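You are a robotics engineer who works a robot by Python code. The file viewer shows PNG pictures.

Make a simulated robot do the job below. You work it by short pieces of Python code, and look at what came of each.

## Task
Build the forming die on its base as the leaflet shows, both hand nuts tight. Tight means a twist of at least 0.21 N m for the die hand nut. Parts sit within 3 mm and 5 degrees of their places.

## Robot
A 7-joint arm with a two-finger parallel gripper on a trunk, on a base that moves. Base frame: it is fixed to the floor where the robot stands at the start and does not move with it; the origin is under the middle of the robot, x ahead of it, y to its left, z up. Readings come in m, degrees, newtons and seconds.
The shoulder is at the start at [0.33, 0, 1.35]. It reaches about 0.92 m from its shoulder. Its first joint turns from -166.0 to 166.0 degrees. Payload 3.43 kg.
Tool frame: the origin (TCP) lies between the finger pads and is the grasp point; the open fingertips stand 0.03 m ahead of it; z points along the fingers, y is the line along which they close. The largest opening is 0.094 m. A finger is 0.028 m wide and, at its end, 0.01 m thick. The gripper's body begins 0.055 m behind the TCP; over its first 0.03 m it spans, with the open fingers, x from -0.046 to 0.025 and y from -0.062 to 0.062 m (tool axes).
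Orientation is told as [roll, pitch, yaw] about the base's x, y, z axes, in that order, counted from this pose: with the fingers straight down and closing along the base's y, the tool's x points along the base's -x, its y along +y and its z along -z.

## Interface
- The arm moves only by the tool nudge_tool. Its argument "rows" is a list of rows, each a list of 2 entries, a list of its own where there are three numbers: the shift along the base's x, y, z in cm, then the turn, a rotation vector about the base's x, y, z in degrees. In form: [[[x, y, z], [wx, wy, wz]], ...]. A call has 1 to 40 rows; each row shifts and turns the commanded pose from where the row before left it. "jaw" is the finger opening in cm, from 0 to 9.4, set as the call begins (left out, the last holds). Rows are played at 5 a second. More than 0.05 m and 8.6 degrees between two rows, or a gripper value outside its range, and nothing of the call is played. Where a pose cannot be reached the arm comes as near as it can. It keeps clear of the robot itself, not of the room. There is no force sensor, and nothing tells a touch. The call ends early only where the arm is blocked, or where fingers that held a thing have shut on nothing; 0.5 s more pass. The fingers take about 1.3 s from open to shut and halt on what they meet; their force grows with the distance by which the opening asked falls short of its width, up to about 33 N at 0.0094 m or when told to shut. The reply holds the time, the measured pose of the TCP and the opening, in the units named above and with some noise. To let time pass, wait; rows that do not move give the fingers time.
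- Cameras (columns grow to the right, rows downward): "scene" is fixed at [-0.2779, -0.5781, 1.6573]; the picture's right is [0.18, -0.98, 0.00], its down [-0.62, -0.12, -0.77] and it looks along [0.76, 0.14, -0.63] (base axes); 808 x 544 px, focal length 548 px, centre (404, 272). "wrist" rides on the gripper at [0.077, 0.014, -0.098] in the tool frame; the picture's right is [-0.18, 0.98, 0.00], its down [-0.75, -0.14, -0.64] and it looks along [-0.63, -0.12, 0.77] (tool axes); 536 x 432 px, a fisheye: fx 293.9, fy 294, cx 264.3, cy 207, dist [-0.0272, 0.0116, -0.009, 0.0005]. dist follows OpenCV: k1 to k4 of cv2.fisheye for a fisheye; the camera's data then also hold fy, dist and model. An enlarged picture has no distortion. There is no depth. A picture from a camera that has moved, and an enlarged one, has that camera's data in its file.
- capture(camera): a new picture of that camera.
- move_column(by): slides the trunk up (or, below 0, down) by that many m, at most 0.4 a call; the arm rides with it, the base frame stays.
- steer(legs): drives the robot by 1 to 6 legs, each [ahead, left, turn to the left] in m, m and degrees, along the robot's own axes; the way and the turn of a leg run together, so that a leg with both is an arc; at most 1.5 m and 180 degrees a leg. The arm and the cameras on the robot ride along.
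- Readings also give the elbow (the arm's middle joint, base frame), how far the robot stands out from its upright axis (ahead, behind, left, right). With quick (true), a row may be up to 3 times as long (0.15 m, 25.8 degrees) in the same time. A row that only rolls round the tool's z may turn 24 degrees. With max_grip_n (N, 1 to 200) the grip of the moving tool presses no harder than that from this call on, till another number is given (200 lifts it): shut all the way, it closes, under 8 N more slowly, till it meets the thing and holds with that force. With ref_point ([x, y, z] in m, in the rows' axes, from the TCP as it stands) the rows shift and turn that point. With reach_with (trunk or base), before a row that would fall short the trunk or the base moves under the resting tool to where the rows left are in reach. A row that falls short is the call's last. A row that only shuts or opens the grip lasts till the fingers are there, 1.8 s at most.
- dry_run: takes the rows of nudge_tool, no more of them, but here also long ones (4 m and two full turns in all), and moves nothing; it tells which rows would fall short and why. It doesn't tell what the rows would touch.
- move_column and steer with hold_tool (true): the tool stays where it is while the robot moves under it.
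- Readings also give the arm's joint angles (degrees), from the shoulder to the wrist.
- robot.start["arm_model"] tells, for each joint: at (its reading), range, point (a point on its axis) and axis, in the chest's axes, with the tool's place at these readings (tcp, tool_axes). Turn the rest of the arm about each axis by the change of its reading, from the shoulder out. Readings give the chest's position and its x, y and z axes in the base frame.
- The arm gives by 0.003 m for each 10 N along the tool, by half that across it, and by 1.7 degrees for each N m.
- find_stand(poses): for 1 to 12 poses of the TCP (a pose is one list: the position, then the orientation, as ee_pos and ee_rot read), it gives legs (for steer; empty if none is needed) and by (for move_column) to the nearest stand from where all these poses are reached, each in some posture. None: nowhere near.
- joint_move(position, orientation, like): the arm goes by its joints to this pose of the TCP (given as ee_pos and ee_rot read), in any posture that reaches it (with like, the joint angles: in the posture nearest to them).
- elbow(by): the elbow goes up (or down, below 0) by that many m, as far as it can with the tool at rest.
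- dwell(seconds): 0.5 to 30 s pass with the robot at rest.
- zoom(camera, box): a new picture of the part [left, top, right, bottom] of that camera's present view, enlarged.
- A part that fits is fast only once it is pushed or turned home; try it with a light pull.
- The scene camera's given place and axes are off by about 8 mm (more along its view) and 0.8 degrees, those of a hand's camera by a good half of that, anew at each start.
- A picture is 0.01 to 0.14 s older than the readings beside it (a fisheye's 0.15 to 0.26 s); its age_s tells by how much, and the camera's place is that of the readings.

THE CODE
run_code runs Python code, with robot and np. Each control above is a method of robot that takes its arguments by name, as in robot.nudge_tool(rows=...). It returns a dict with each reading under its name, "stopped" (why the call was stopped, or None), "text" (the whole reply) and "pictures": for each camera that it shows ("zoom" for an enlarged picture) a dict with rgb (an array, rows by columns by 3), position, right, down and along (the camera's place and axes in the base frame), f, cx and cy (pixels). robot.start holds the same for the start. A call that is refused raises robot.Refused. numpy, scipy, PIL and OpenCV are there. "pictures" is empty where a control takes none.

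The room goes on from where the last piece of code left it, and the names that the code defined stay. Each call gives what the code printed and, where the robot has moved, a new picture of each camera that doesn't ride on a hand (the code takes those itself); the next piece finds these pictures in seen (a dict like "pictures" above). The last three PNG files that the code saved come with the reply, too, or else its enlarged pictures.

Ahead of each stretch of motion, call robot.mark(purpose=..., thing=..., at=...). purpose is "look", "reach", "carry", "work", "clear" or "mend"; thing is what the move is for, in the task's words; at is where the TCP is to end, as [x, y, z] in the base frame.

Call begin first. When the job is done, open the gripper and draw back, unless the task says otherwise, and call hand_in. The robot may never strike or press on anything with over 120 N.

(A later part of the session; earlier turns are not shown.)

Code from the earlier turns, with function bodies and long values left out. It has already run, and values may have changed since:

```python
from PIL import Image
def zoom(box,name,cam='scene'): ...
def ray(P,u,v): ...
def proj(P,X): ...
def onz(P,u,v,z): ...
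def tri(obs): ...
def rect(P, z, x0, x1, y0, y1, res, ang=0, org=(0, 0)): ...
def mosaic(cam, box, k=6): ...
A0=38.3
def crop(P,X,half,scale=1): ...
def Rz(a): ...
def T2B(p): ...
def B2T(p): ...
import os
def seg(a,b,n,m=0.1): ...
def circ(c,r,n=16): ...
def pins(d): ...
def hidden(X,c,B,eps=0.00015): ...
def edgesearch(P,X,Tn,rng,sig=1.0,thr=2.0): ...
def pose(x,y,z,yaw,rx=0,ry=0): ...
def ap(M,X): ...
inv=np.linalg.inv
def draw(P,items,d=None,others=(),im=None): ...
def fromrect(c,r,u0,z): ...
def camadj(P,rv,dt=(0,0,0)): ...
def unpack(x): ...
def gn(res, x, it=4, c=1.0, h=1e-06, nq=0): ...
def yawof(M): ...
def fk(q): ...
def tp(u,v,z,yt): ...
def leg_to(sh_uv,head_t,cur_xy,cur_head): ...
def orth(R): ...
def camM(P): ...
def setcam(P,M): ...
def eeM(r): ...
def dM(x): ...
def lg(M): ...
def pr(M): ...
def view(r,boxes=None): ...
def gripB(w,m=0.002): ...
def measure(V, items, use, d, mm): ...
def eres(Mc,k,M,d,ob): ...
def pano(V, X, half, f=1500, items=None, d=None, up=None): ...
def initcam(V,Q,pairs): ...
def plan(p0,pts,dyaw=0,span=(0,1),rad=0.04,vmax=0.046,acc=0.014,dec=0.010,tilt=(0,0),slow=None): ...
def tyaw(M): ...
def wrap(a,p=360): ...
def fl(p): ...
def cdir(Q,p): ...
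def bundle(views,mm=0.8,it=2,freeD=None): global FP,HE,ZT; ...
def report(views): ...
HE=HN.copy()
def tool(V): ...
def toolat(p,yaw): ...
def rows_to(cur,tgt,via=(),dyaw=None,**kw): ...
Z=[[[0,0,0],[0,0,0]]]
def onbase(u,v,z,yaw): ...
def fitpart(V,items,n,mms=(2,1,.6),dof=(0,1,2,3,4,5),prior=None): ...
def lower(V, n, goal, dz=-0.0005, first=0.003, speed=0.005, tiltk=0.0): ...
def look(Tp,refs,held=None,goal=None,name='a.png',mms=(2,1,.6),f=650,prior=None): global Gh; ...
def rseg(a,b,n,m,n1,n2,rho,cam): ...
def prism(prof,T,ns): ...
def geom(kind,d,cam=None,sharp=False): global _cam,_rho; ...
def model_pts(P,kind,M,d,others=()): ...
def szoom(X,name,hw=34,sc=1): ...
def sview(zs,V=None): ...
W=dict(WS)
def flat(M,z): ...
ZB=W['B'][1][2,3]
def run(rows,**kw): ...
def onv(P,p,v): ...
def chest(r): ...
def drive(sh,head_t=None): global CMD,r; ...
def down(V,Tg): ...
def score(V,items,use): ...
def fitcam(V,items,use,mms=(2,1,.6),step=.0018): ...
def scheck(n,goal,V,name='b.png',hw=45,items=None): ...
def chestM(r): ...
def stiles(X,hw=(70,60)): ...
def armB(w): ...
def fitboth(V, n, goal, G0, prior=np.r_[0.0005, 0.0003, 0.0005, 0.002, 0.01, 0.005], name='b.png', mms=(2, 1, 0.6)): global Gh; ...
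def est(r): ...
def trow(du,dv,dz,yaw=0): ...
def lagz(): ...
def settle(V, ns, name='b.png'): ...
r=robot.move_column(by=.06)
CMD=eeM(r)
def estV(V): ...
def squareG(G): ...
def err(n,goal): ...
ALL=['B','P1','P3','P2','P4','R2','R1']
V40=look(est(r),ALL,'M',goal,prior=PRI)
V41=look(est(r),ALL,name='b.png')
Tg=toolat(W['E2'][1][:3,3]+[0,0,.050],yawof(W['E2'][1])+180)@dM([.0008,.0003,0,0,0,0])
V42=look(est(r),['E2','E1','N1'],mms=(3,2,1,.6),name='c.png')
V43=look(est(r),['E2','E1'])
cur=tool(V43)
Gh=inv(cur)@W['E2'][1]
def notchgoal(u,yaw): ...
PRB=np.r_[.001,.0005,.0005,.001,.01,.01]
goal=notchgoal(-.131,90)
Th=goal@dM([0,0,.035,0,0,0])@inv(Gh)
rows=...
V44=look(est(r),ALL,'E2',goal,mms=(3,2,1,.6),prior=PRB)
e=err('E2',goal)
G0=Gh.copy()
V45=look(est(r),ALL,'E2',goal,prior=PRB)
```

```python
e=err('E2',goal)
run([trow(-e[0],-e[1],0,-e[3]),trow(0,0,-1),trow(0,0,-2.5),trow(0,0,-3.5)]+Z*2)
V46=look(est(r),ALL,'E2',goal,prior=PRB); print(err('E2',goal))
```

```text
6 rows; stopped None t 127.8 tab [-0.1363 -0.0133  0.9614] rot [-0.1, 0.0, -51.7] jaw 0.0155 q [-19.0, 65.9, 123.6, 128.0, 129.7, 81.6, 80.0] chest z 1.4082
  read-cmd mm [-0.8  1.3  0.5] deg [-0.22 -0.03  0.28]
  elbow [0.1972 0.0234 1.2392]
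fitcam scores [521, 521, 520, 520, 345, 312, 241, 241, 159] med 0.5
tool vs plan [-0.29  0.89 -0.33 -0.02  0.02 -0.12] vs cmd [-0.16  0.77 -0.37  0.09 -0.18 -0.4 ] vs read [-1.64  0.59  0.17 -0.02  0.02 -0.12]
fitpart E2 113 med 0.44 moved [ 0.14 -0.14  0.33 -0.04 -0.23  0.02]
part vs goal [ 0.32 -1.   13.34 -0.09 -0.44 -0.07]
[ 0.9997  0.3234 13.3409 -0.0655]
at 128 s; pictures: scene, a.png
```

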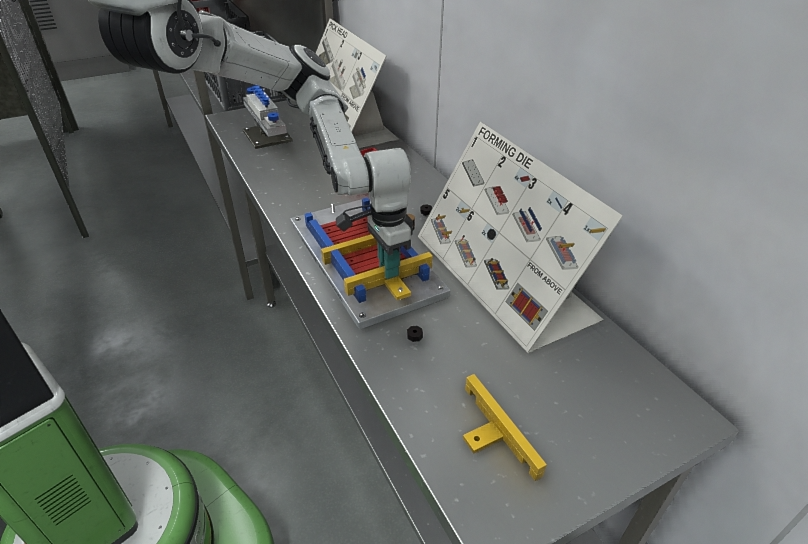

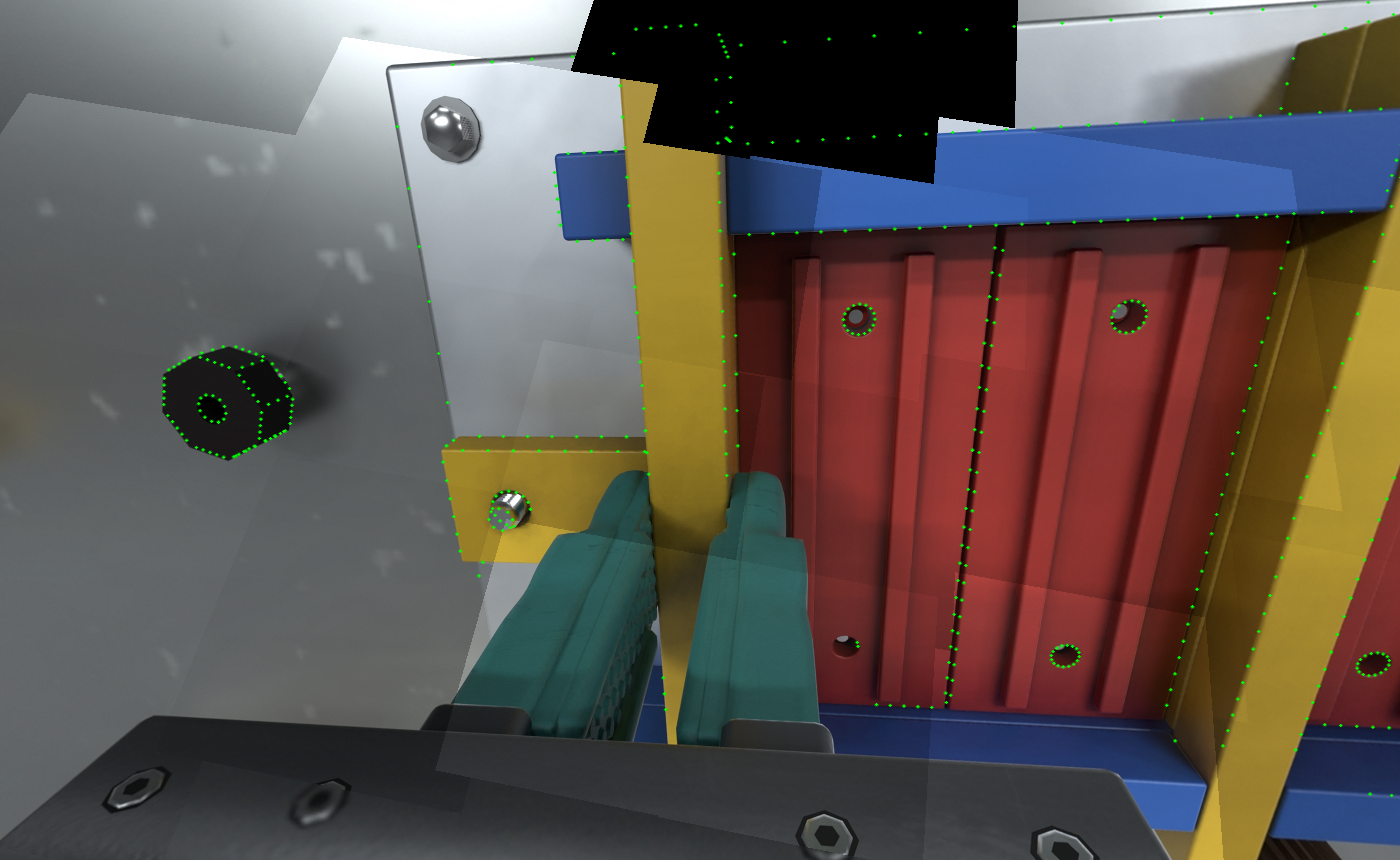

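```python
run([trow(-.9,-.2,0),trow(0,0,-2),trow(0,0,-3.5)])
assert lagz()<2.5
run([trow(0,0,-5),trow(0,0,-2.8)]+Z*2)
V47=look(est(r),ALL,'E2',goal,prior=PRB)
fitboth(V47,'E2',goal,G0); print(err('E2',goal))
```

```text
3 rows; stopped None t 128.8 tab [-0.137  -0.0121  0.9563] rot [0.1, 0.2, -51.7] jaw 0.0155 q [-19.0, 64.8, 123.7, 127.1, 130.5, 81.9, 80.5] chest z 1.4083
  read-cmd mm [-1.5  2.5  0.9] deg [ 0.06 -0.07  0.28]
  elbow [0.1963 0.0258 1.235 ]
4 rows; stopped None t 129.7 tab [-0.1357 -0.0139  0.9498] rot [0.0, 0.0, -51.7] jaw 0.0155 q [-19.0, 64.4, 124.4, 126.2, 131.2, 81.0, 80.7] chest z 1.4083
  read-cmd mm [0.6 1.9 2.2] deg [-0.15 -0.11  0.28]
  elbow [0.1949 0.0255 1.2312]
fitcam scores [428, 424, 423, 422, 413, 403, 191, 123, 98] med 0.58
tool vs plan [-0.18 -0.97  0.73  0.12  0.01 -0.13] vs cmd [-0.43  0.37 -1.01  0.13 -0.18 -0.41] vs read [-1.53 -1.27  1.23  0.12  0.01 -0.13]
fitpart E2 116 med 0.37 moved [-0.04  0.06 -0.08  0.01  0.01 -0.02]
part vs goal [-0.19  0.39  0.6  -0.03 -0.42 -0.08]
both 114 0.37 152 0.35 dz -0.68 in hand [ 0.21 -0.13  0.43 -0.03  0.04  0.07]
part vs goal [-0.1   0.36  0.03  0.01 -0.19 -0.  ]
[-0.3643 -0.0992  0.0262 -0.0041]
at 130 s; pictures: scene, a.png, b.png
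```

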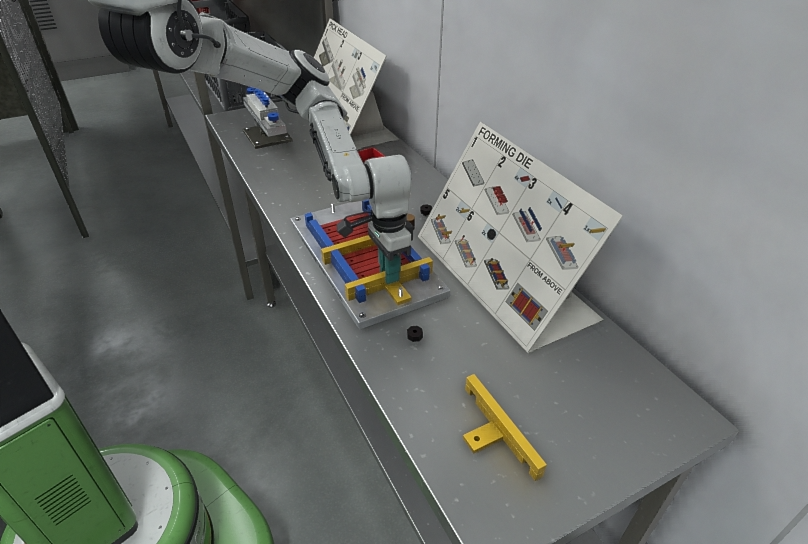

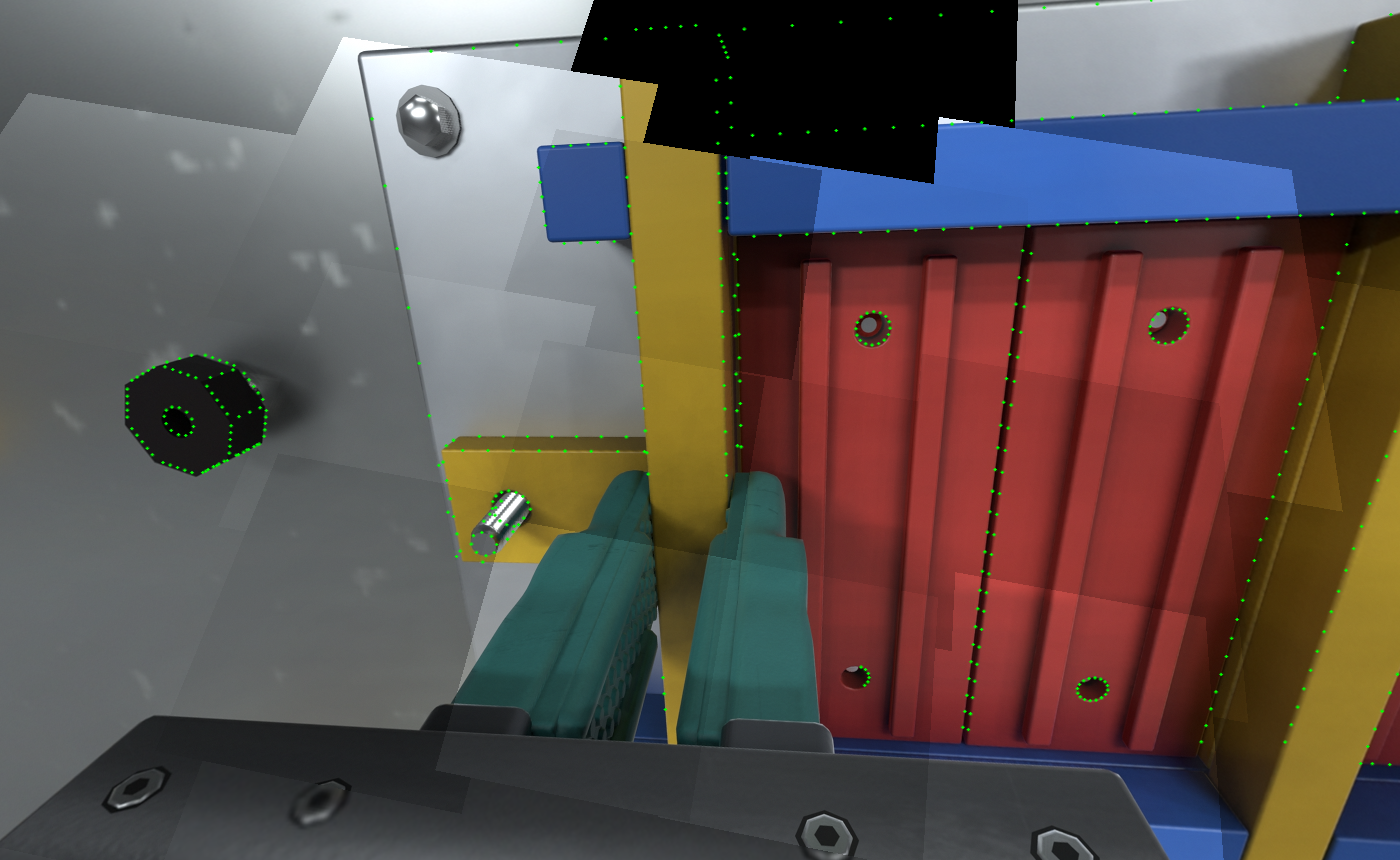

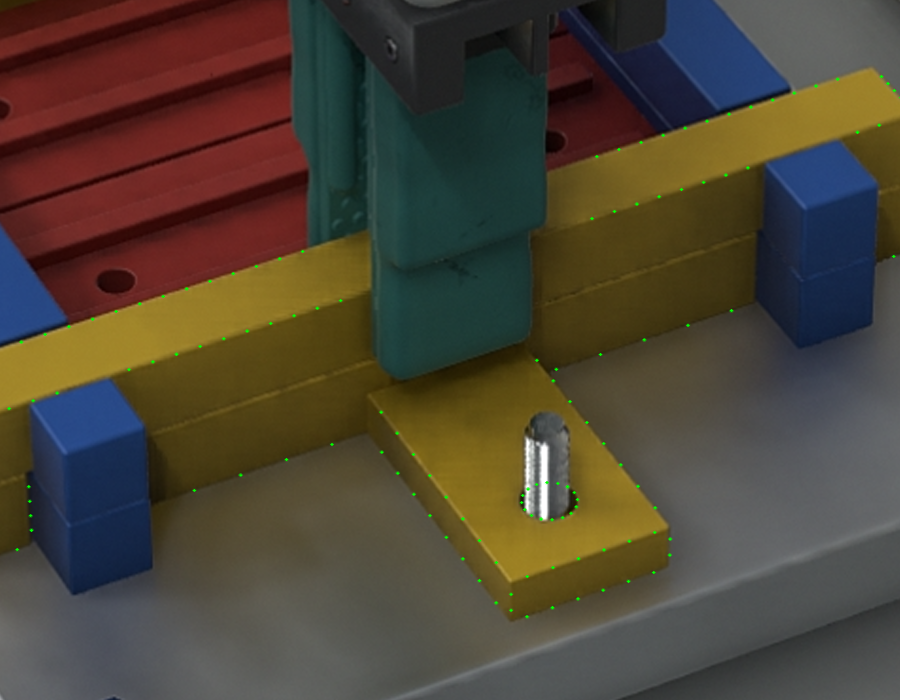

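```python
robot.mark(purpose='clear',thing='first yellow end bar',at=fl(tool(V47)[:3,3]+[0,0,.03]))
run(Z,jaw=2.9)
W['E2']=('end',flat(W['E2'][1],ZB)); ALL.append('E2')
V48=look(est(r),ALL,name='b.png'); settle(V48,['R1','R2','E2','P2'])
cur=tool(V48).copy(); cur[2,3]=CMD[2,3]-.0005
Tg=toolat(W['E1'][1][:3,3]+[0,0,.0505],yawof(W['E1'][1]))@dM([.0008,.0003,0,0,0,0]); Th=Tg.copy(); Th[2,3]+=.03
rows=rows_to(cur,Th,via=[np.r_[cur[:2,3],1.0],np.r_[Th[:2,3],.995]],rad=.03,span=(.12,.85))+Z*3
t=robot.dry_run(rows=rows+[trow(0,0,-33)])['text']; print(t); assert t.startswith('every')
robot.mark(purpose='reach',thing='second yellow end bar',at=fl(Tg[:3,3]))
run(rows)
V49=look(est(r),['E1'],mms=(3,2,1,.6),name='c.png')
assert np.abs(pr(inv(est(r))@tool(V49))[:3]).max()<3
run(down(V49,Tg)); run(Z,jaw=0)
V50=look(est(r),['E1']); cur=tool(V50)
fitpart(V50,W,'E1',dof=[0,1,5]); Gh=inv(cur)@W['E1'][1]; G0=Gh.copy(); print(pr(Gh))
os.remove('b.png'); os.remove('c.png')
```

```text
1 rows; stopped None t 130.7 tab [-0.1356 -0.014   0.9494] rot [0.0, 0.0, -51.7] jaw 0.0287 q [-19.0, 64.4, 124.4, 126.1, 131.2, 81.0, 80.8] chest z 1.4083
  read-cmd mm [0.8 1.9 1.8] deg [-0.15 -0.11  0.28]
  elbow [0.1949 0.0255 1.2312]
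fitcam scores [497, 496, 496, 496, 490, 303, 210, 148, 110] med 0.55
tool vs plan [-0.23 -1.04  0.85  0.09 -0.04 -0.12] vs cmd [-0.6   0.46 -0.49  0.09 -0.23 -0.4 ] vs read [-1.58 -1.34  1.35  0.09 -0.04 -0.12]
R1 [ 0.27 73.93  0.  ] 0.12 [(100, 0.28), (194, 0.43)]
R2 [  0.06 -73.6    0.  ] -0.02 [(35, 0.14), (67, 0.31)]
E2 [-131.4    -0.37    0.  ] 89.88 [(126, 0.62), (158, 0.41)]
P2 [94.72 -0.3   0.  ] 90.0 [(79, 0.18), (3, 0.17)]
every row is in reach
21 rows; stopped None t 135.0 tab [-0.5297 -0.0239  0.9584] rot [0.2, 0.0, 38.2] jaw 0.0287 q [55.4, 59.4, 78.7, 57.1, 121.4, 82.2, -2.0] chest z 1.4099
  read-cmd mm [-0.5 -0.3  0.7] deg [ 0.27 -0.03  0.33]
  elbow [-0.2     0.0611  1.2272]
fitcam scores [149, 149, 149, 149, 149, 149, 113, 76, 73] med 0.39
tool vs plan [-1.18  1.12  0.59 -0.02  0.01 -0.  ] vs cmd [ 0.92 -0.63  0.34 -0.22 -0.19 -0.33] vs read [ 0.32 -0.73  1.08 -0.02  0.01 -0.  ]
5 rows; stopped None t 136.3 tab [-0.5288 -0.0227  0.927 ] rot [-0.1, 0.1, 38.3] jaw 0.0287 q [57.8, 58.2, 79.7, 51.6, 121.4, 77.8, -0.3] chest z 1.4099
  read-cmd mm [-1.6  0.3 -0.5] deg [0.14 0.01 0.36]
  elbow [-0.2122  0.0721  1.2184]
1 rows; stopped None t 137.3 tab [-0.527  -0.0233  0.927 ] rot [-0.1, 0.1, 38.3] jaw 0.0155 q [57.6, 58.1, 79.7, 51.7, 121.5, 77.8, -0.2] chest z 1.4099
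  read-cmd mm [ 0.1  1.  -0.5] deg [0.14 0.01 0.36]
  elbow [-0.2099  0.0727  1.2205]
fitcam scores [98, 98, 98, 65, 59, 45, 44, 42, 31] med 0.37
tool vs plan [-0.09  0.4  -0.06 -0.    0.02  0.04] vs cmd [ 0.69 -0.69  0.94 -0.12 -0.07 -0.32] vs read [ 1.41 -1.45  0.45 -0.    0.02  0.04]
fitpart E1 126 med 0.36 moved [-0.02 -0.01  0.    0.    0.   -0.02]
[ -0.66  -0.16  49.9   -0.02 179.88  -0.15]
at 137 s; pictures: scene, a.png
```

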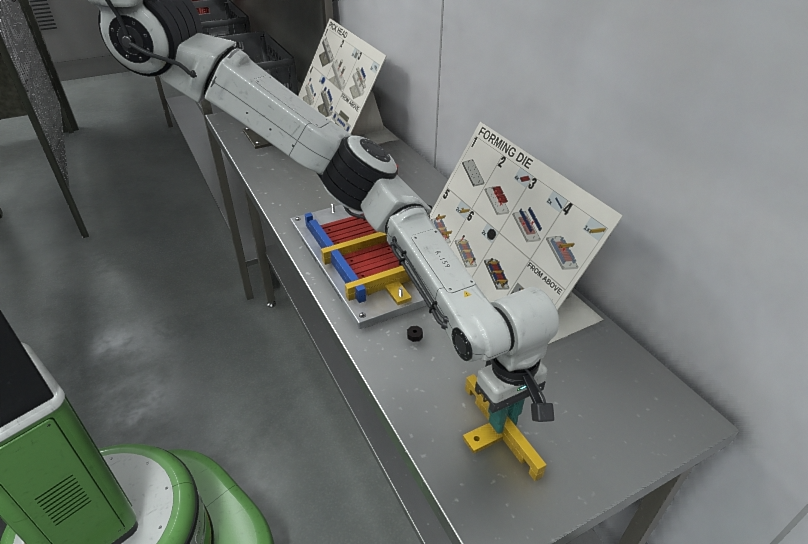

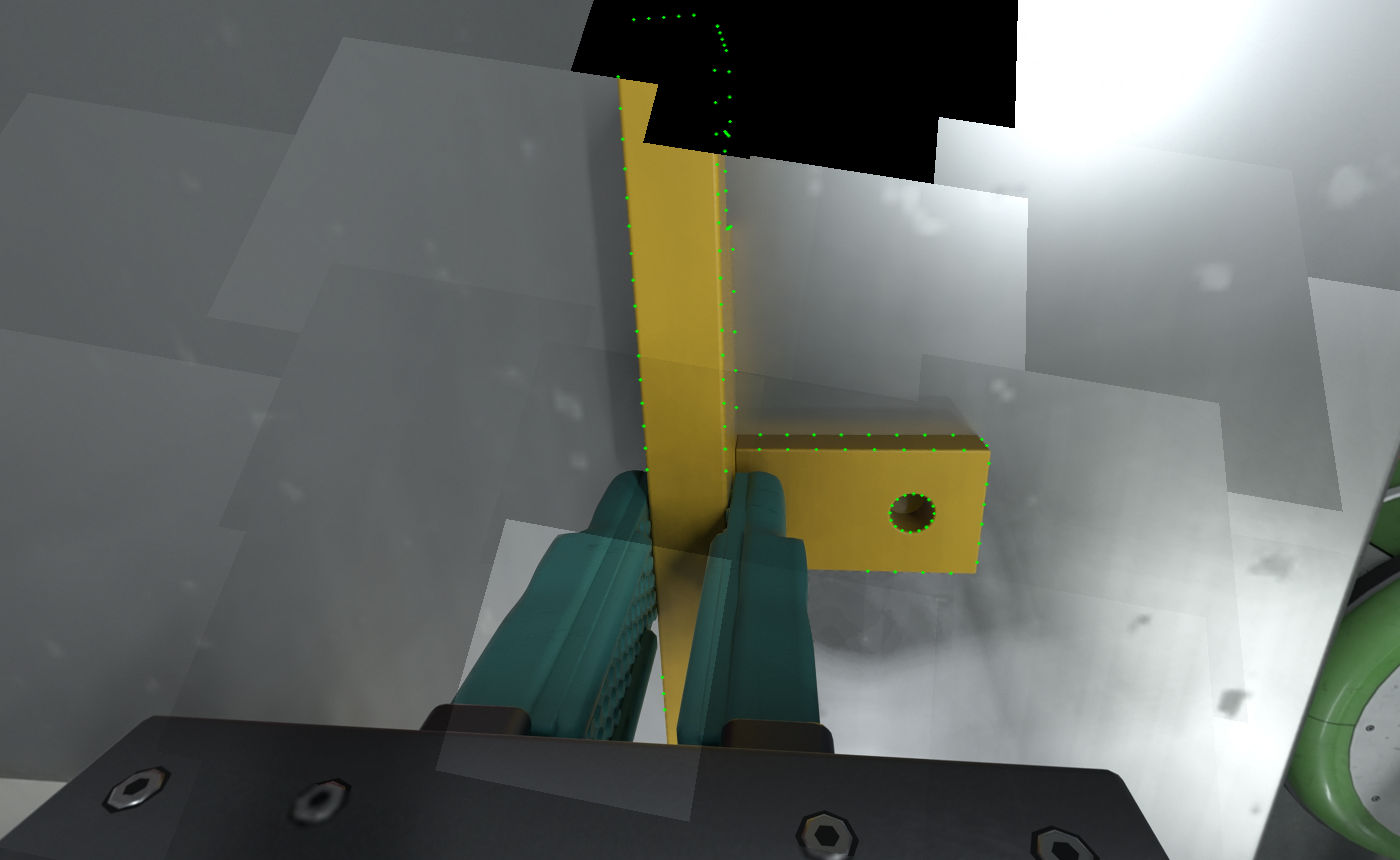

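```python
goal=notchgoal(.131,-90); Th=goal@dM([0,0,.036,0,0,0])@inv(Gh); Th[:3,3]+=Rz(A0)@[0,.0006,0]
rows=rows_to(cur,Th,via=[np.r_[cur[:2,3],1.01],np.r_[Th[:2,3],1.012]],rad=[.04,.02],dec=.008,acc=.01,span=(.15,.8))+Z*4
robot.mark(purpose='carry',thing='second yellow end bar',at=fl((goal@inv(Gh))[:3,3]))
run(rows)
V51=look(est(r),ALL,'E1',goal,mms=(3,2,1,.6),prior=PRB)
settle(V51,['R1','R2','P2']); goal=notchgoal(.131,-90)
fitboth(V51,'E1',goal,G0); print(err('E1',goal),(inv(W['B'][1])@goal)[:3,3])
```

```text
rail spacing 0.14783615687234292
27 rows; stopped None t 142.8 tab [ 0.1272 -0.0135  0.9842] rot [0.1, 0.2, -51.6] jaw 0.0155 q [-56.2, 83.0, 131.8, 133.6, 126.3, 66.9, 111.6] chest z 1.4095
  read-cmd mm [0.2 1.2 0.4] deg [ 0.21 -0.24  0.38]
  elbow [0.3662 0.1841 1.3409]
fitcam scores [719, 719, 719, 719, 719, 719, 719, 719, 719] med 0.37
tool vs plan [ 0.28 -0.14 -0.03  0.04 -0.16  0.03] vs cmd [-0.26  0.48  0.07 -0.28 -0.14 -0.35] vs read [-1.07 -0.44  0.46  0.04 -0.16  0.03]
fitpart E1 131 med 0.52 moved [-0.19 -0.08  0.11 -0.01  0.53 -0.13]
part vs goal [-1.15  1.23 36.98  0.15  0.46 -0.1 ]
R1 [ 0.27 74.02  0.  ] 0.05 [(204, 0.24), (206, 0.27)]
R2 [  0.02 -73.79   0.  ] -0.12 [(63, 0.25), (206, 0.18)]
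P2 [94.69 -0.33  0.  ] 89.99 [(95, 0.53), (92, 0.18)]
rail spacing 0.1481970069317275
both 124 0.58 153 0.25 dz -0.12 in hand [-0.   -0.06  0.    0.02  0.13 -0.02]
part vs goal [-1.21  1.27 36.75  0.18  0.05  0.02]
[ 1.274   1.209  36.7474  0.0229] [0.1311 0.     0.    ]
at 143 s; pictures: scene, a.png, b.png
```

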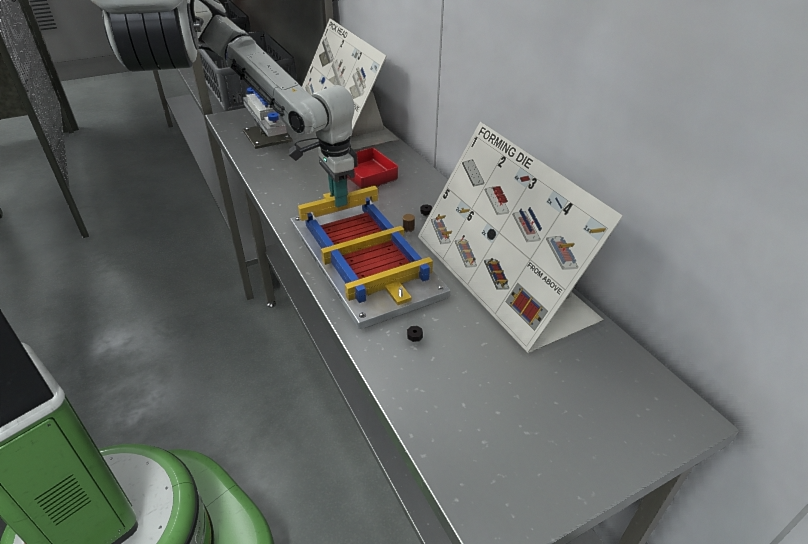

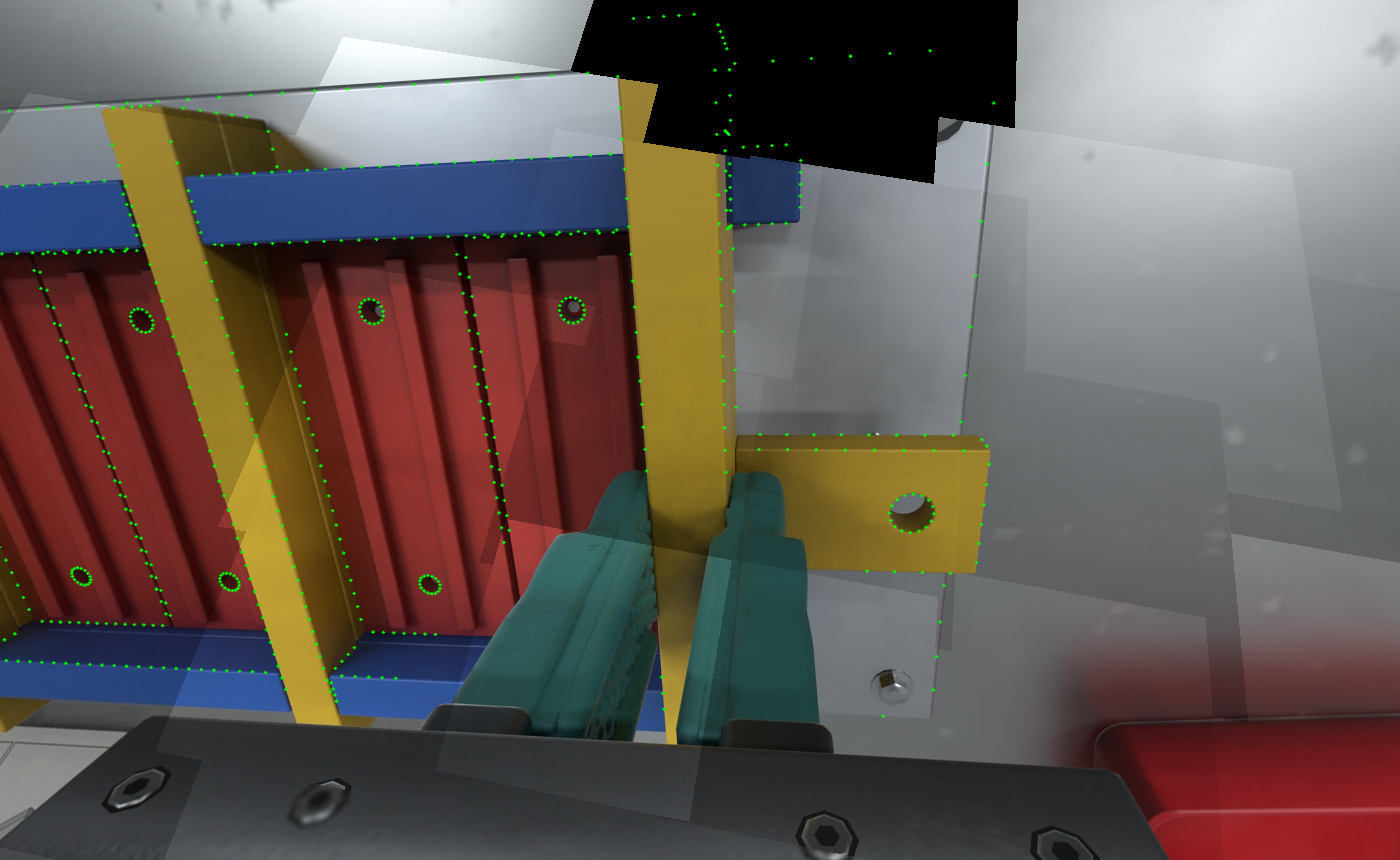

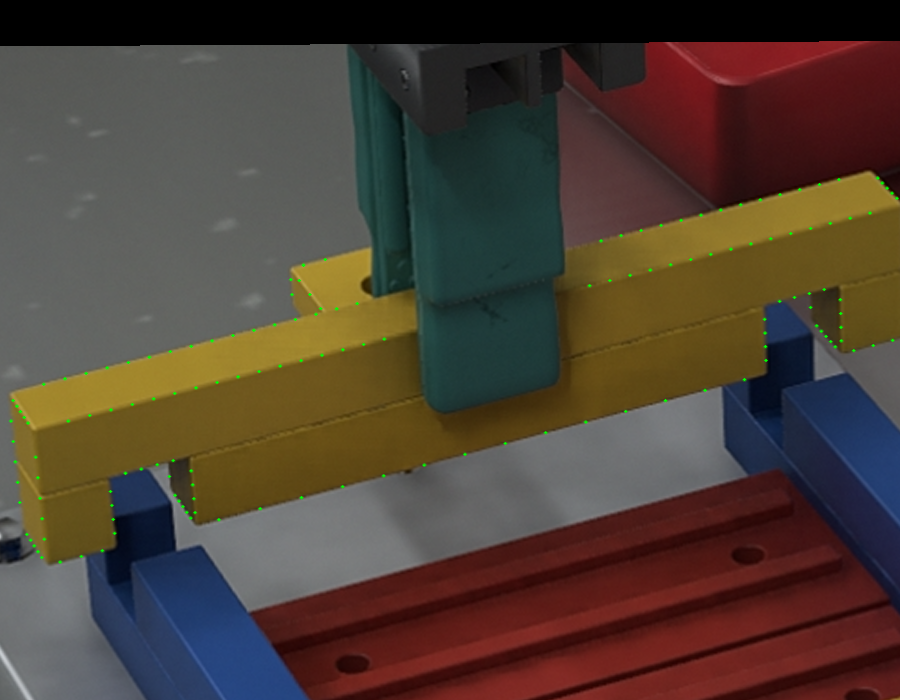

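```python
e=err('E1',goal); G0=Gh.copy()
run([trow(-e[0]+.25,-e[1],-2,-e[3]),trow(0,0,-4),trow(0,0,-4.5),trow(0,0,-4.5),trow(0,0,-2.3)]+Z*3)
V52=look(est(r),ALL,'E1',goal,prior=PRB)
fitboth(V52,'E1',goal,G0); print(err('E1',goal))
```

```text
8 rows; stopped None t 144.5 tab [ 0.1266 -0.015   0.9678] rot [0.0, 0.1, -51.7] jaw 0.0155 q [-55.6, 81.3, 133.3, 131.4, 127.9, 66.0, 111.7] chest z 1.4095
  read-cmd mm [0.8 1.3 1.3] deg [ 0.07 -0.22  0.3 ]
  elbow [0.3598 0.1827 1.3281]
fitcam scores [603, 603, 603, 603, 603, 209, 209, 181, 139] med 0.36
tool vs plan [ 0.21 -0.6   0.45 -0.08 -0.06 -0.02] vs cmd [-0.61  0.51 -0.35 -0.29 -0.15 -0.32] vs read [-1.14 -0.9   0.95 -0.08 -0.06 -0.02]
fitpart E1 131 med 0.49 moved [-0.21 -0.02  0.12 -0.02  0.37 -0.11]
part vs goal [ 0.15  0.27 20.1   0.17  0.42 -0.14]
both 125 0.54 135 0.24 dz -0.13 in hand [-0.02  0.    0.    0.01 -0.01 -0.01]
part vs goal [ 0.34  0.29 19.85  0.21  0.04 -0.04]
[ 0.2884 -0.3403 19.8521 -0.0368]
at 145 s; pictures: scene, a.png, b.png
```

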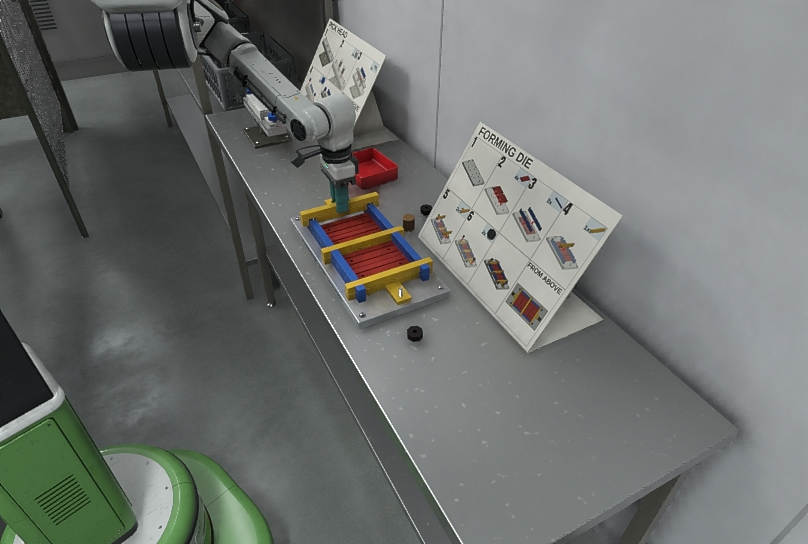

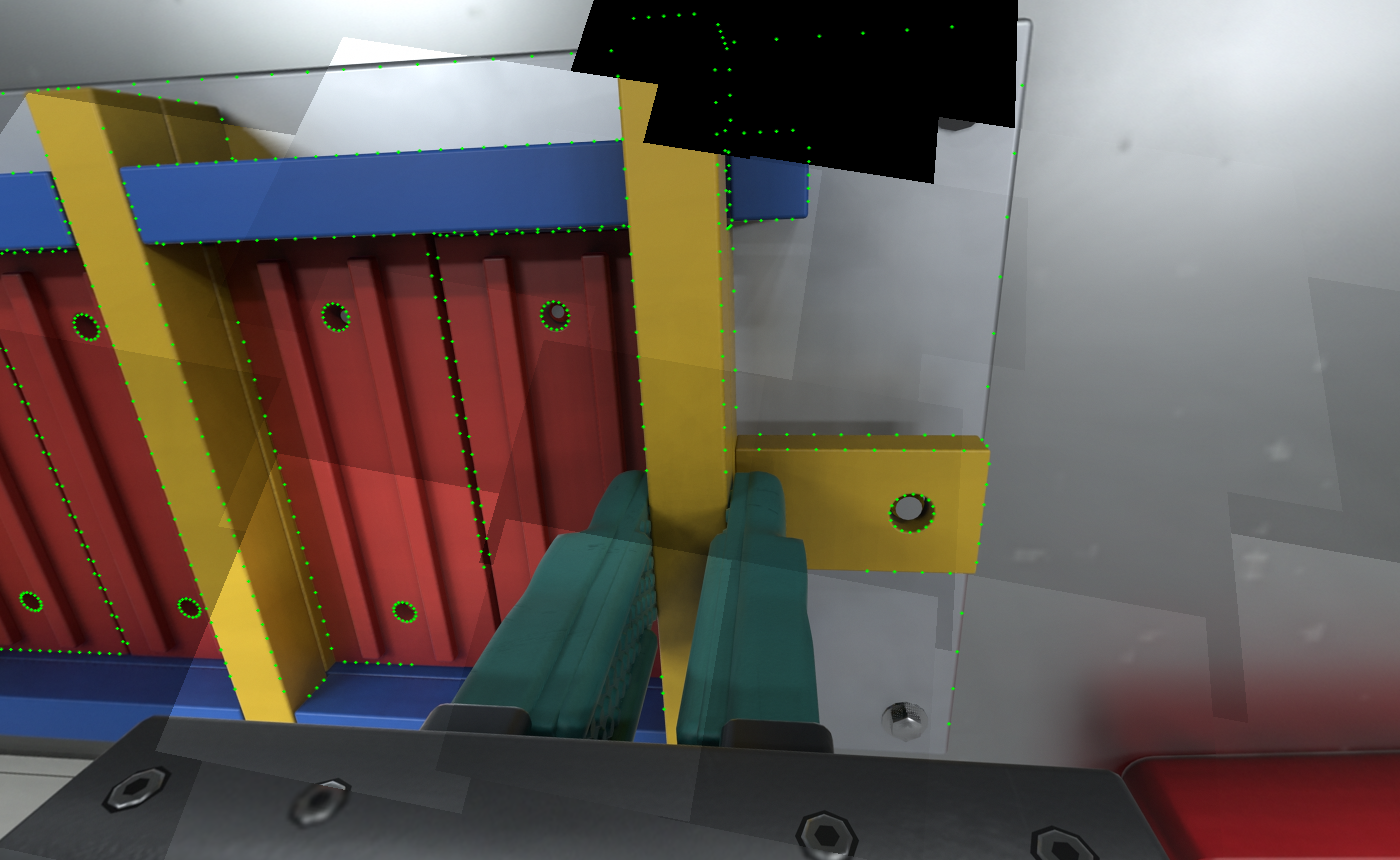

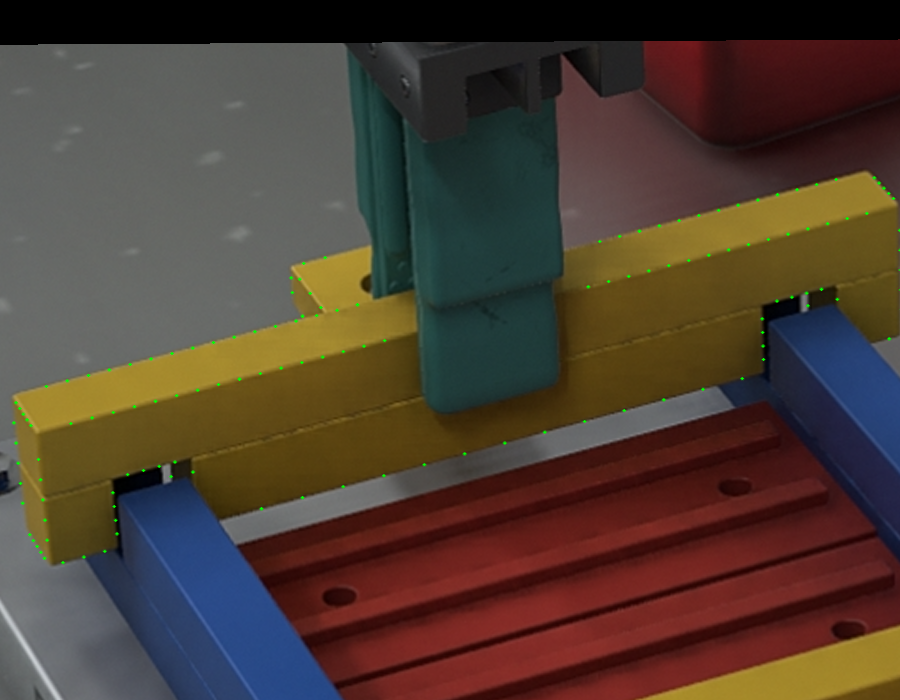

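```python
run([trow(0,.3,-2),trow(0,0,-3.5),trow(0,0,-4.5)])
assert lagz()<3.0
run([trow(0,0,-4.5),trow(0,0,-4.2),trow(0,0,-2.2)]+Z*2)
V53=look(est(r),ALL,'E1',goal,prior=PRB)
fitboth(V53,'E1',goal,G0); print(err('E1',goal))
```

```text
3 rows; stopped None t 145.4 tab [ 0.1254 -0.0155  0.958 ] rot [0.0, 0.0, -51.6] jaw 0.0155 q [-55.3, 80.3, 134.2, 130.1, 128.9, 65.5, 111.8] chest z 1.4095
  read-cmd mm [ 0.3 -0.   1.5] deg [-0.01 -0.29  0.4 ]
  elbow [0.3596 0.1796 1.321 ]
5 rows; stopped None t 146.5 tab [ 0.1247 -0.0154  0.9472] rot [0.1, 0.1, -51.7] jaw 0.0155 q [-55.5, 78.6, 134.8, 128.7, 130.1, 65.6, 112.4] chest z 1.4104
  read-cmd mm [-0.3 -0.4  1.6] deg [ 0.13 -0.3   0.3 ]
  elbow [0.3579 0.1808 1.3098]
fitcam scores [465, 465, 464, 358, 266, 180, 138, 129, 104] med 0.5
tool vs plan [ 1.04  0.6  -0.4   0.01 -0.11 -0.01] vs cmd [-0.45 -0.24 -1.5  -0.3  -0.2  -0.32] vs read [-0.31  0.3   0.09  0.01 -0.11 -0.01]
fitpart E1 123 med 0.53 moved [-0.13 -0.05 -0.06 -0.03  0.45 -0.12]
part vs goal [-0.21 -0.49  0.18  0.19  0.44 -0.16]
both 113 0.57 95 0.25 dz 0.03 in hand [ 0.02 -0.02 -0.23 -0.05  0.   -0.09]
part vs goal [-0.03 -0.46  0.04  0.15 -0.01 -0.12]
[-0.465   0.0296  0.042  -0.1245]
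at 147 s; pictures: scene, a.png, b.png
```

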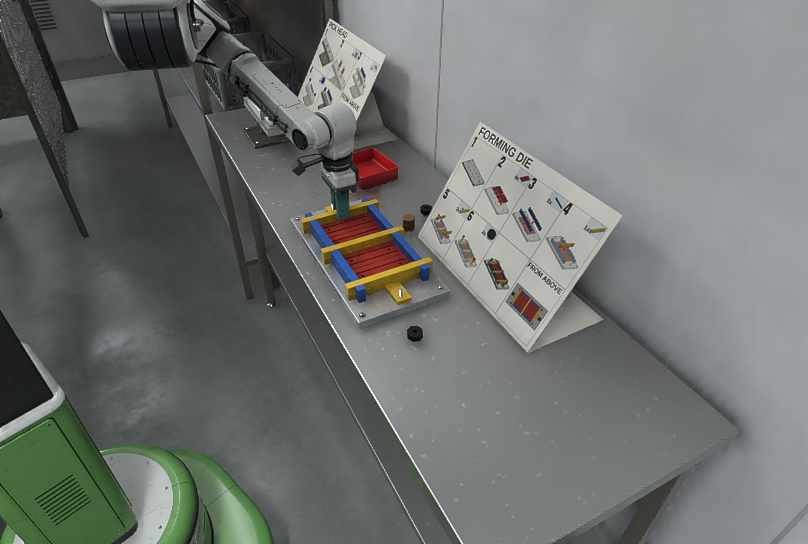

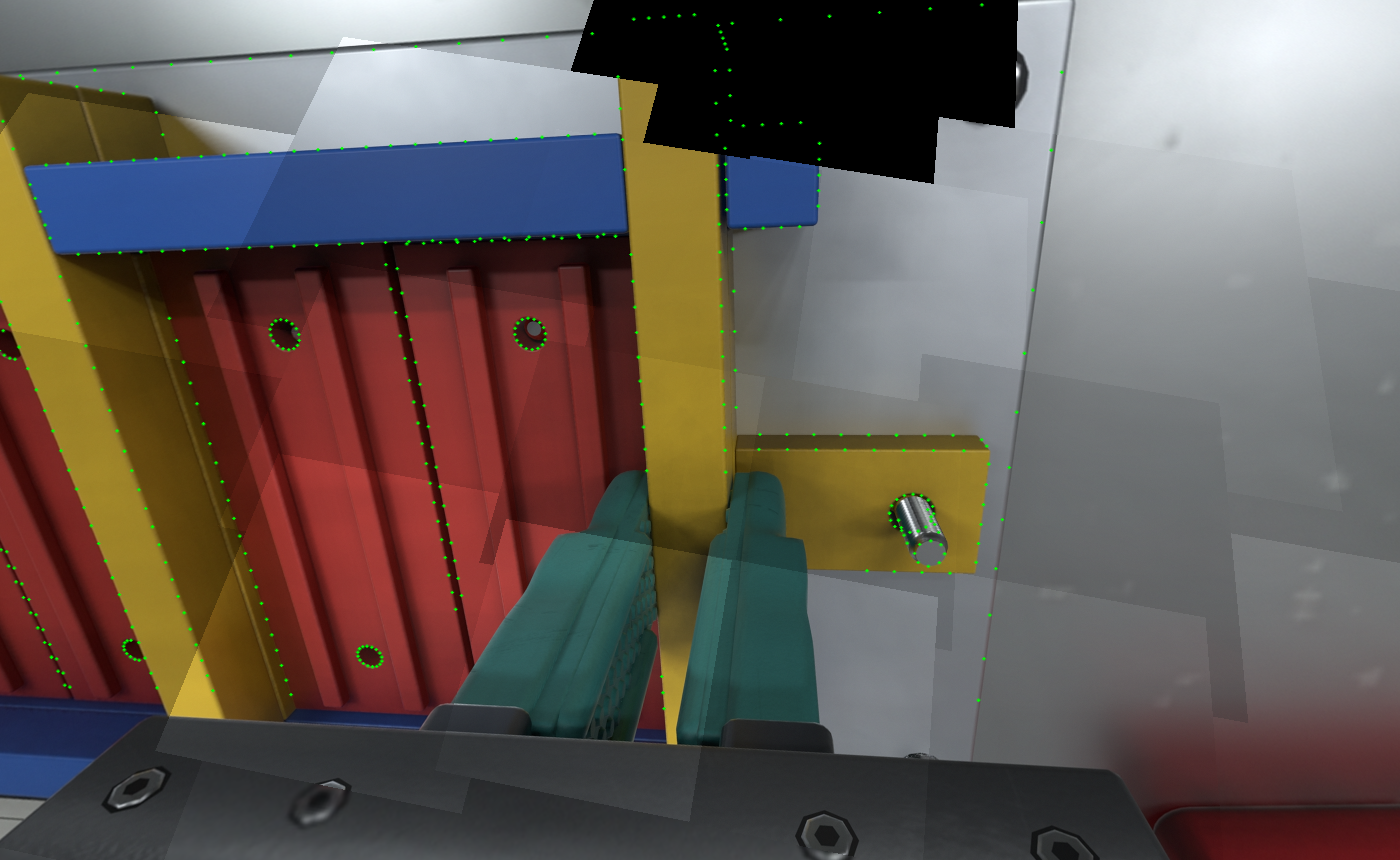

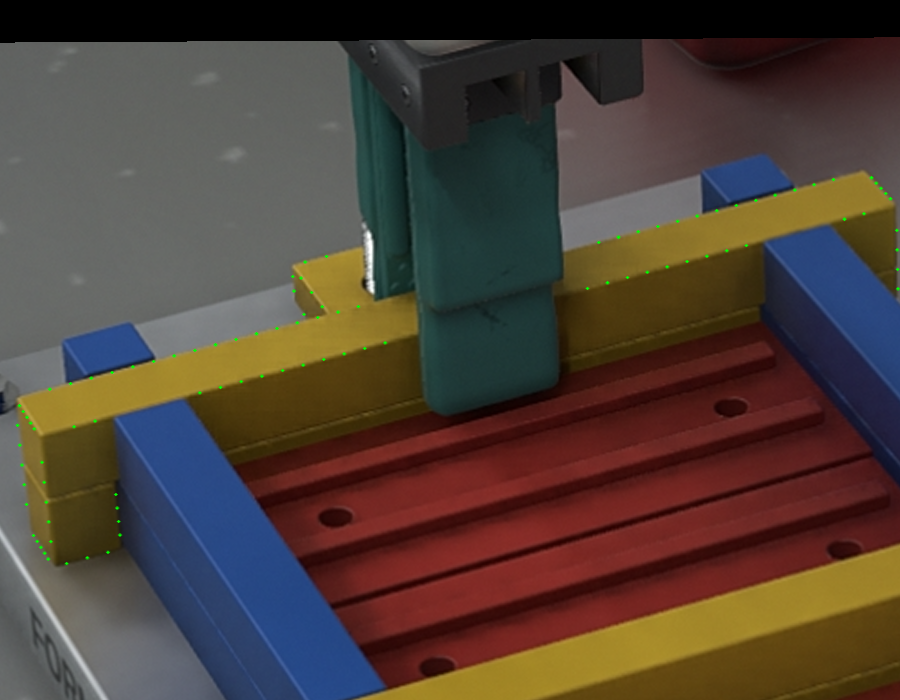

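```python
def est(r):
    M=eeM(r)@dM([.0009,.00037,.0005,0,0,0]); M[:3,3]+=Rz(A0)@[-.0008,-.0019,0]; return M
AX=dM([.0009,.00037,0,0,0,0])
robot.mark(purpose='clear',thing='second yellow end bar',at=fl(tool(V53)[:3,3]+[0,0,.03]))
run(Z,jaw=4.0)
W['E1']=('end',flat(W['E1'][1],ZB)); ALL.append('E1')
V54=look(est(r),ALL,name='b.png'); settle(V54,['R1','R2','E1','P2'])
cur=tool(V54).copy(); cur[2,3]=CMD[2,3]-.0003
Tg=toolat(W['N2'][1][:3,3]+[0,0,.0396],yawof(W['N2'][1])+180)@AX; Th=Tg.copy(); Th[2,3]+=.03
rows=rows_to(cur,Th,via=[np.r_[cur[:2,3],.995],T2B([.125,-.17,.995]),np.r_[Th[:2,3],.985]],dyaw=250,rad=[.015,.04,.02],span=(.085,.85))
print(len(rows)); rows=(rows+Z*3)[:max(40,len(rows))]
c=cur[:3,3]+np.cumsum([np.array(a[0])/100 for a in rows],0); y=tyaw(cur)-A0+np.cumsum([a[1][2] for a in rows]); print(np.c_[B2T(c),y][::3])
t=robot.dry_run(rows=rows[:-1]+[trow(0,0,-33)])['text']; print(t)
```

```text
1 rows; stopped None t 147.5 tab [ 0.1318 -0.0156  0.9478] rot [0.9, 0.2, -51.4] jaw 0.0378 q [-55.5, 78.8, 134.9, 128.4, 130.2, 65.9, 112.5] chest z 1.4104
  read-cmd mm [5.4 3.8 2.2] deg [ 0.7  -0.87  0.6 ]
  elbow [0.3567 0.1846 1.3154]
fitcam scores [464, 464, 464, 460, 308, 288, 225, 156, 111] med 0.5
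tool vs plan [ 0.54 -0.18  0.89  0.22 -0.17  0.08] vs cmd [-0.8   5.94 -0.84 -0.9  -0.15 -0.52] vs read [-0.45 -0.62  1.37  0.22 -0.17  0.08]
R1 [ 0.23 74.05  0.  ] 0.03 [(159, 0.27), (197, 0.17)]
R2 [ -0.04 -73.69   0.  ] -0.05 [(31, 0.42), (197, 0.23)]
E1 [130.69  -0.24   0.  ] -90.07 [(141, 0.53), (95, 0.26)]
P2 [93.7  -0.27  0.  ] 89.98 [(95, 0.45), (85, 0.39)]
36
[[  0.1312  -0.0161   0.9533 -89.7872]
 [  0.131   -0.0206   0.9919 -74.4729]
 [  0.13    -0.0456   0.995  -49.8785]
 [  0.1291  -0.0669   0.995  -25.284 ]
 [  0.1284  -0.0862   0.995   -0.6896]
 [  0.1276  -0.1046   0.995   23.9048]
 [  0.1269  -0.1227   0.995   48.4993]
 [  0.1258  -0.1411   0.9949  73.0937]
 [  0.1226  -0.1601   0.9942  97.6882]
 [  0.1163  -0.1804   0.9927 122.2826]
 [  0.1046  -0.2032   0.9897 146.8771]
 [  0.0869  -0.2323   0.9679 161.6014]
 [  0.0868  -0.2324   0.9463 161.6014]]
every row is in reach
at 148 s; pictures: scene, b.png
```

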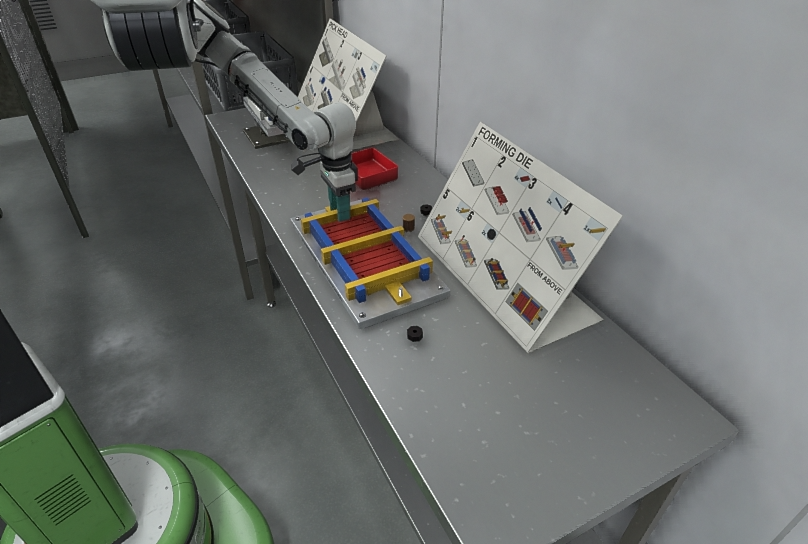

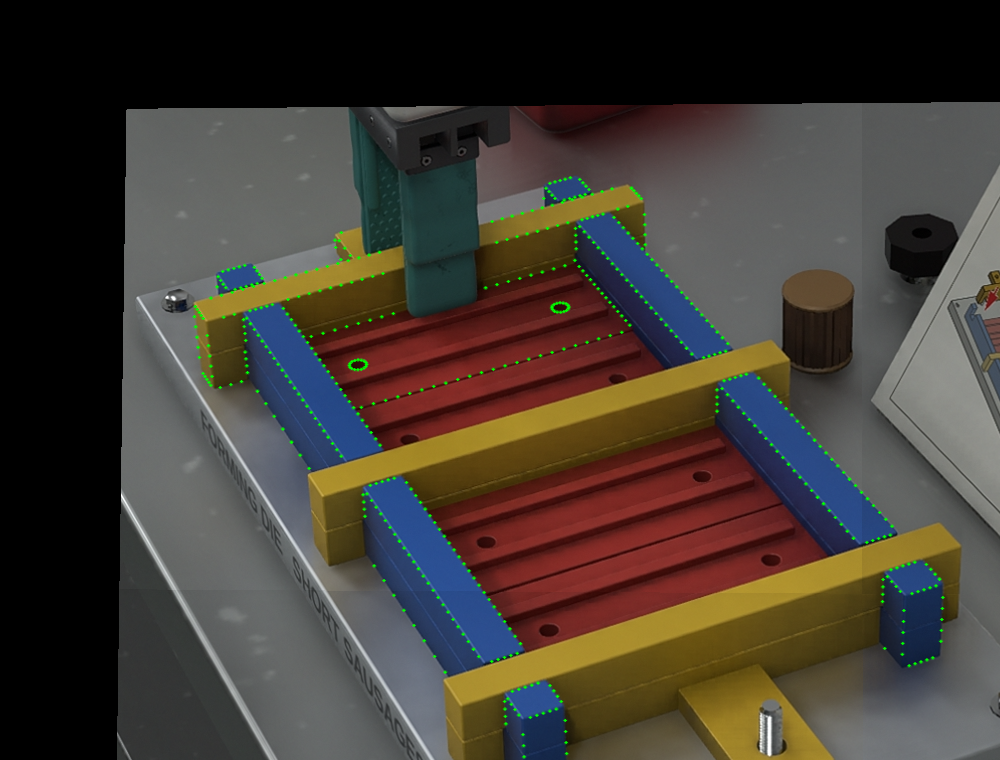

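```python
robot.mark(purpose='mend',thing='second yellow end bar',at=fl(tool(V53)[:3,3]+[0,0,.026]))
run(Z*3+[trow(0,0,5),trow(0,0,10),trow(0,0,12)],jaw=2.4)
cur=tool(V53).copy(); cur[2,3]=CMD[2,3]-.0003
rows=rows_to(cur,Th,via=[np.r_[cur[:2,3],.995],T2B([.125,-.17,.995]),np.r_[Th[:2,3],.985]],dyaw=250,rad=[.015,.04,.02],span=(.01,.85))+Z*3
robot.mark(purpose='reach',thing='first hand nut',at=fl(Tg[:3,3]))
run(rows,jaw=4.0)
V55=view(r); V55['M']=estV(V55)@HE
fitpart(V55,W,'N2',mms=(3,2,1,.6),dof=[0,1,5]); print(pr(inv(tool(V55))@W['N2'][1]))
def shownut(V,name='a.png',f=1300,X=(0,0,.035)):
    Q=pano(V,ap(tool(V),X),(500,380),f,up=tool(V)[:3,1]); Q['rgb']=(255*(Q['rgb']/255.)**.6).astype(np.uint8)
    Image.fromarray(draw(Q,list(W.values()),others=[(gripB(V['jaw'],.0005),tool(V))])).save(name); return Q
Q=shownut(V55,f=700)
z_=szoom(tool(V55)[:3,3]+[0,0,.05],'b.png',80)
```

```text
6 rows; stopped None t 149.6 tab [ 0.1266 -0.0149  0.9732] rot [-0.2, 0.1, -51.5] jaw 0.0235 q [-56.1, 81.6, 132.7, 131.9, 127.3, 66.2, 112.1] chest z 1.4103
  read-cmd mm [0.9 1.2 0.6] deg [-0.06 -0.07  0.5 ]
  elbow [0.364  0.1808 1.3305]
39 rows; stopped None t 157.4 tab [ 0.0868 -0.2306  0.9462] rot [0.1, -0.1, -160.5] jaw 0.0398 q [-29.5, 46.1, 82.2, 87.7, 134.2, 93.9, -105.3] chest z 1.4071
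  read-cmd mm [-1.   0.9 -0.4] deg [-0.39  0.16 -0.09]
  elbow [0.1951 0.0936 1.1539]
fitpart N2 102 med 0.21 moved [-0.45 -0.48  0.    0.    0.   -0.09]
[  -1.62   -0.82   69.06 -179.9     0.48    0.16]
at 157 s; pictures: scene, a.png, b.png
```

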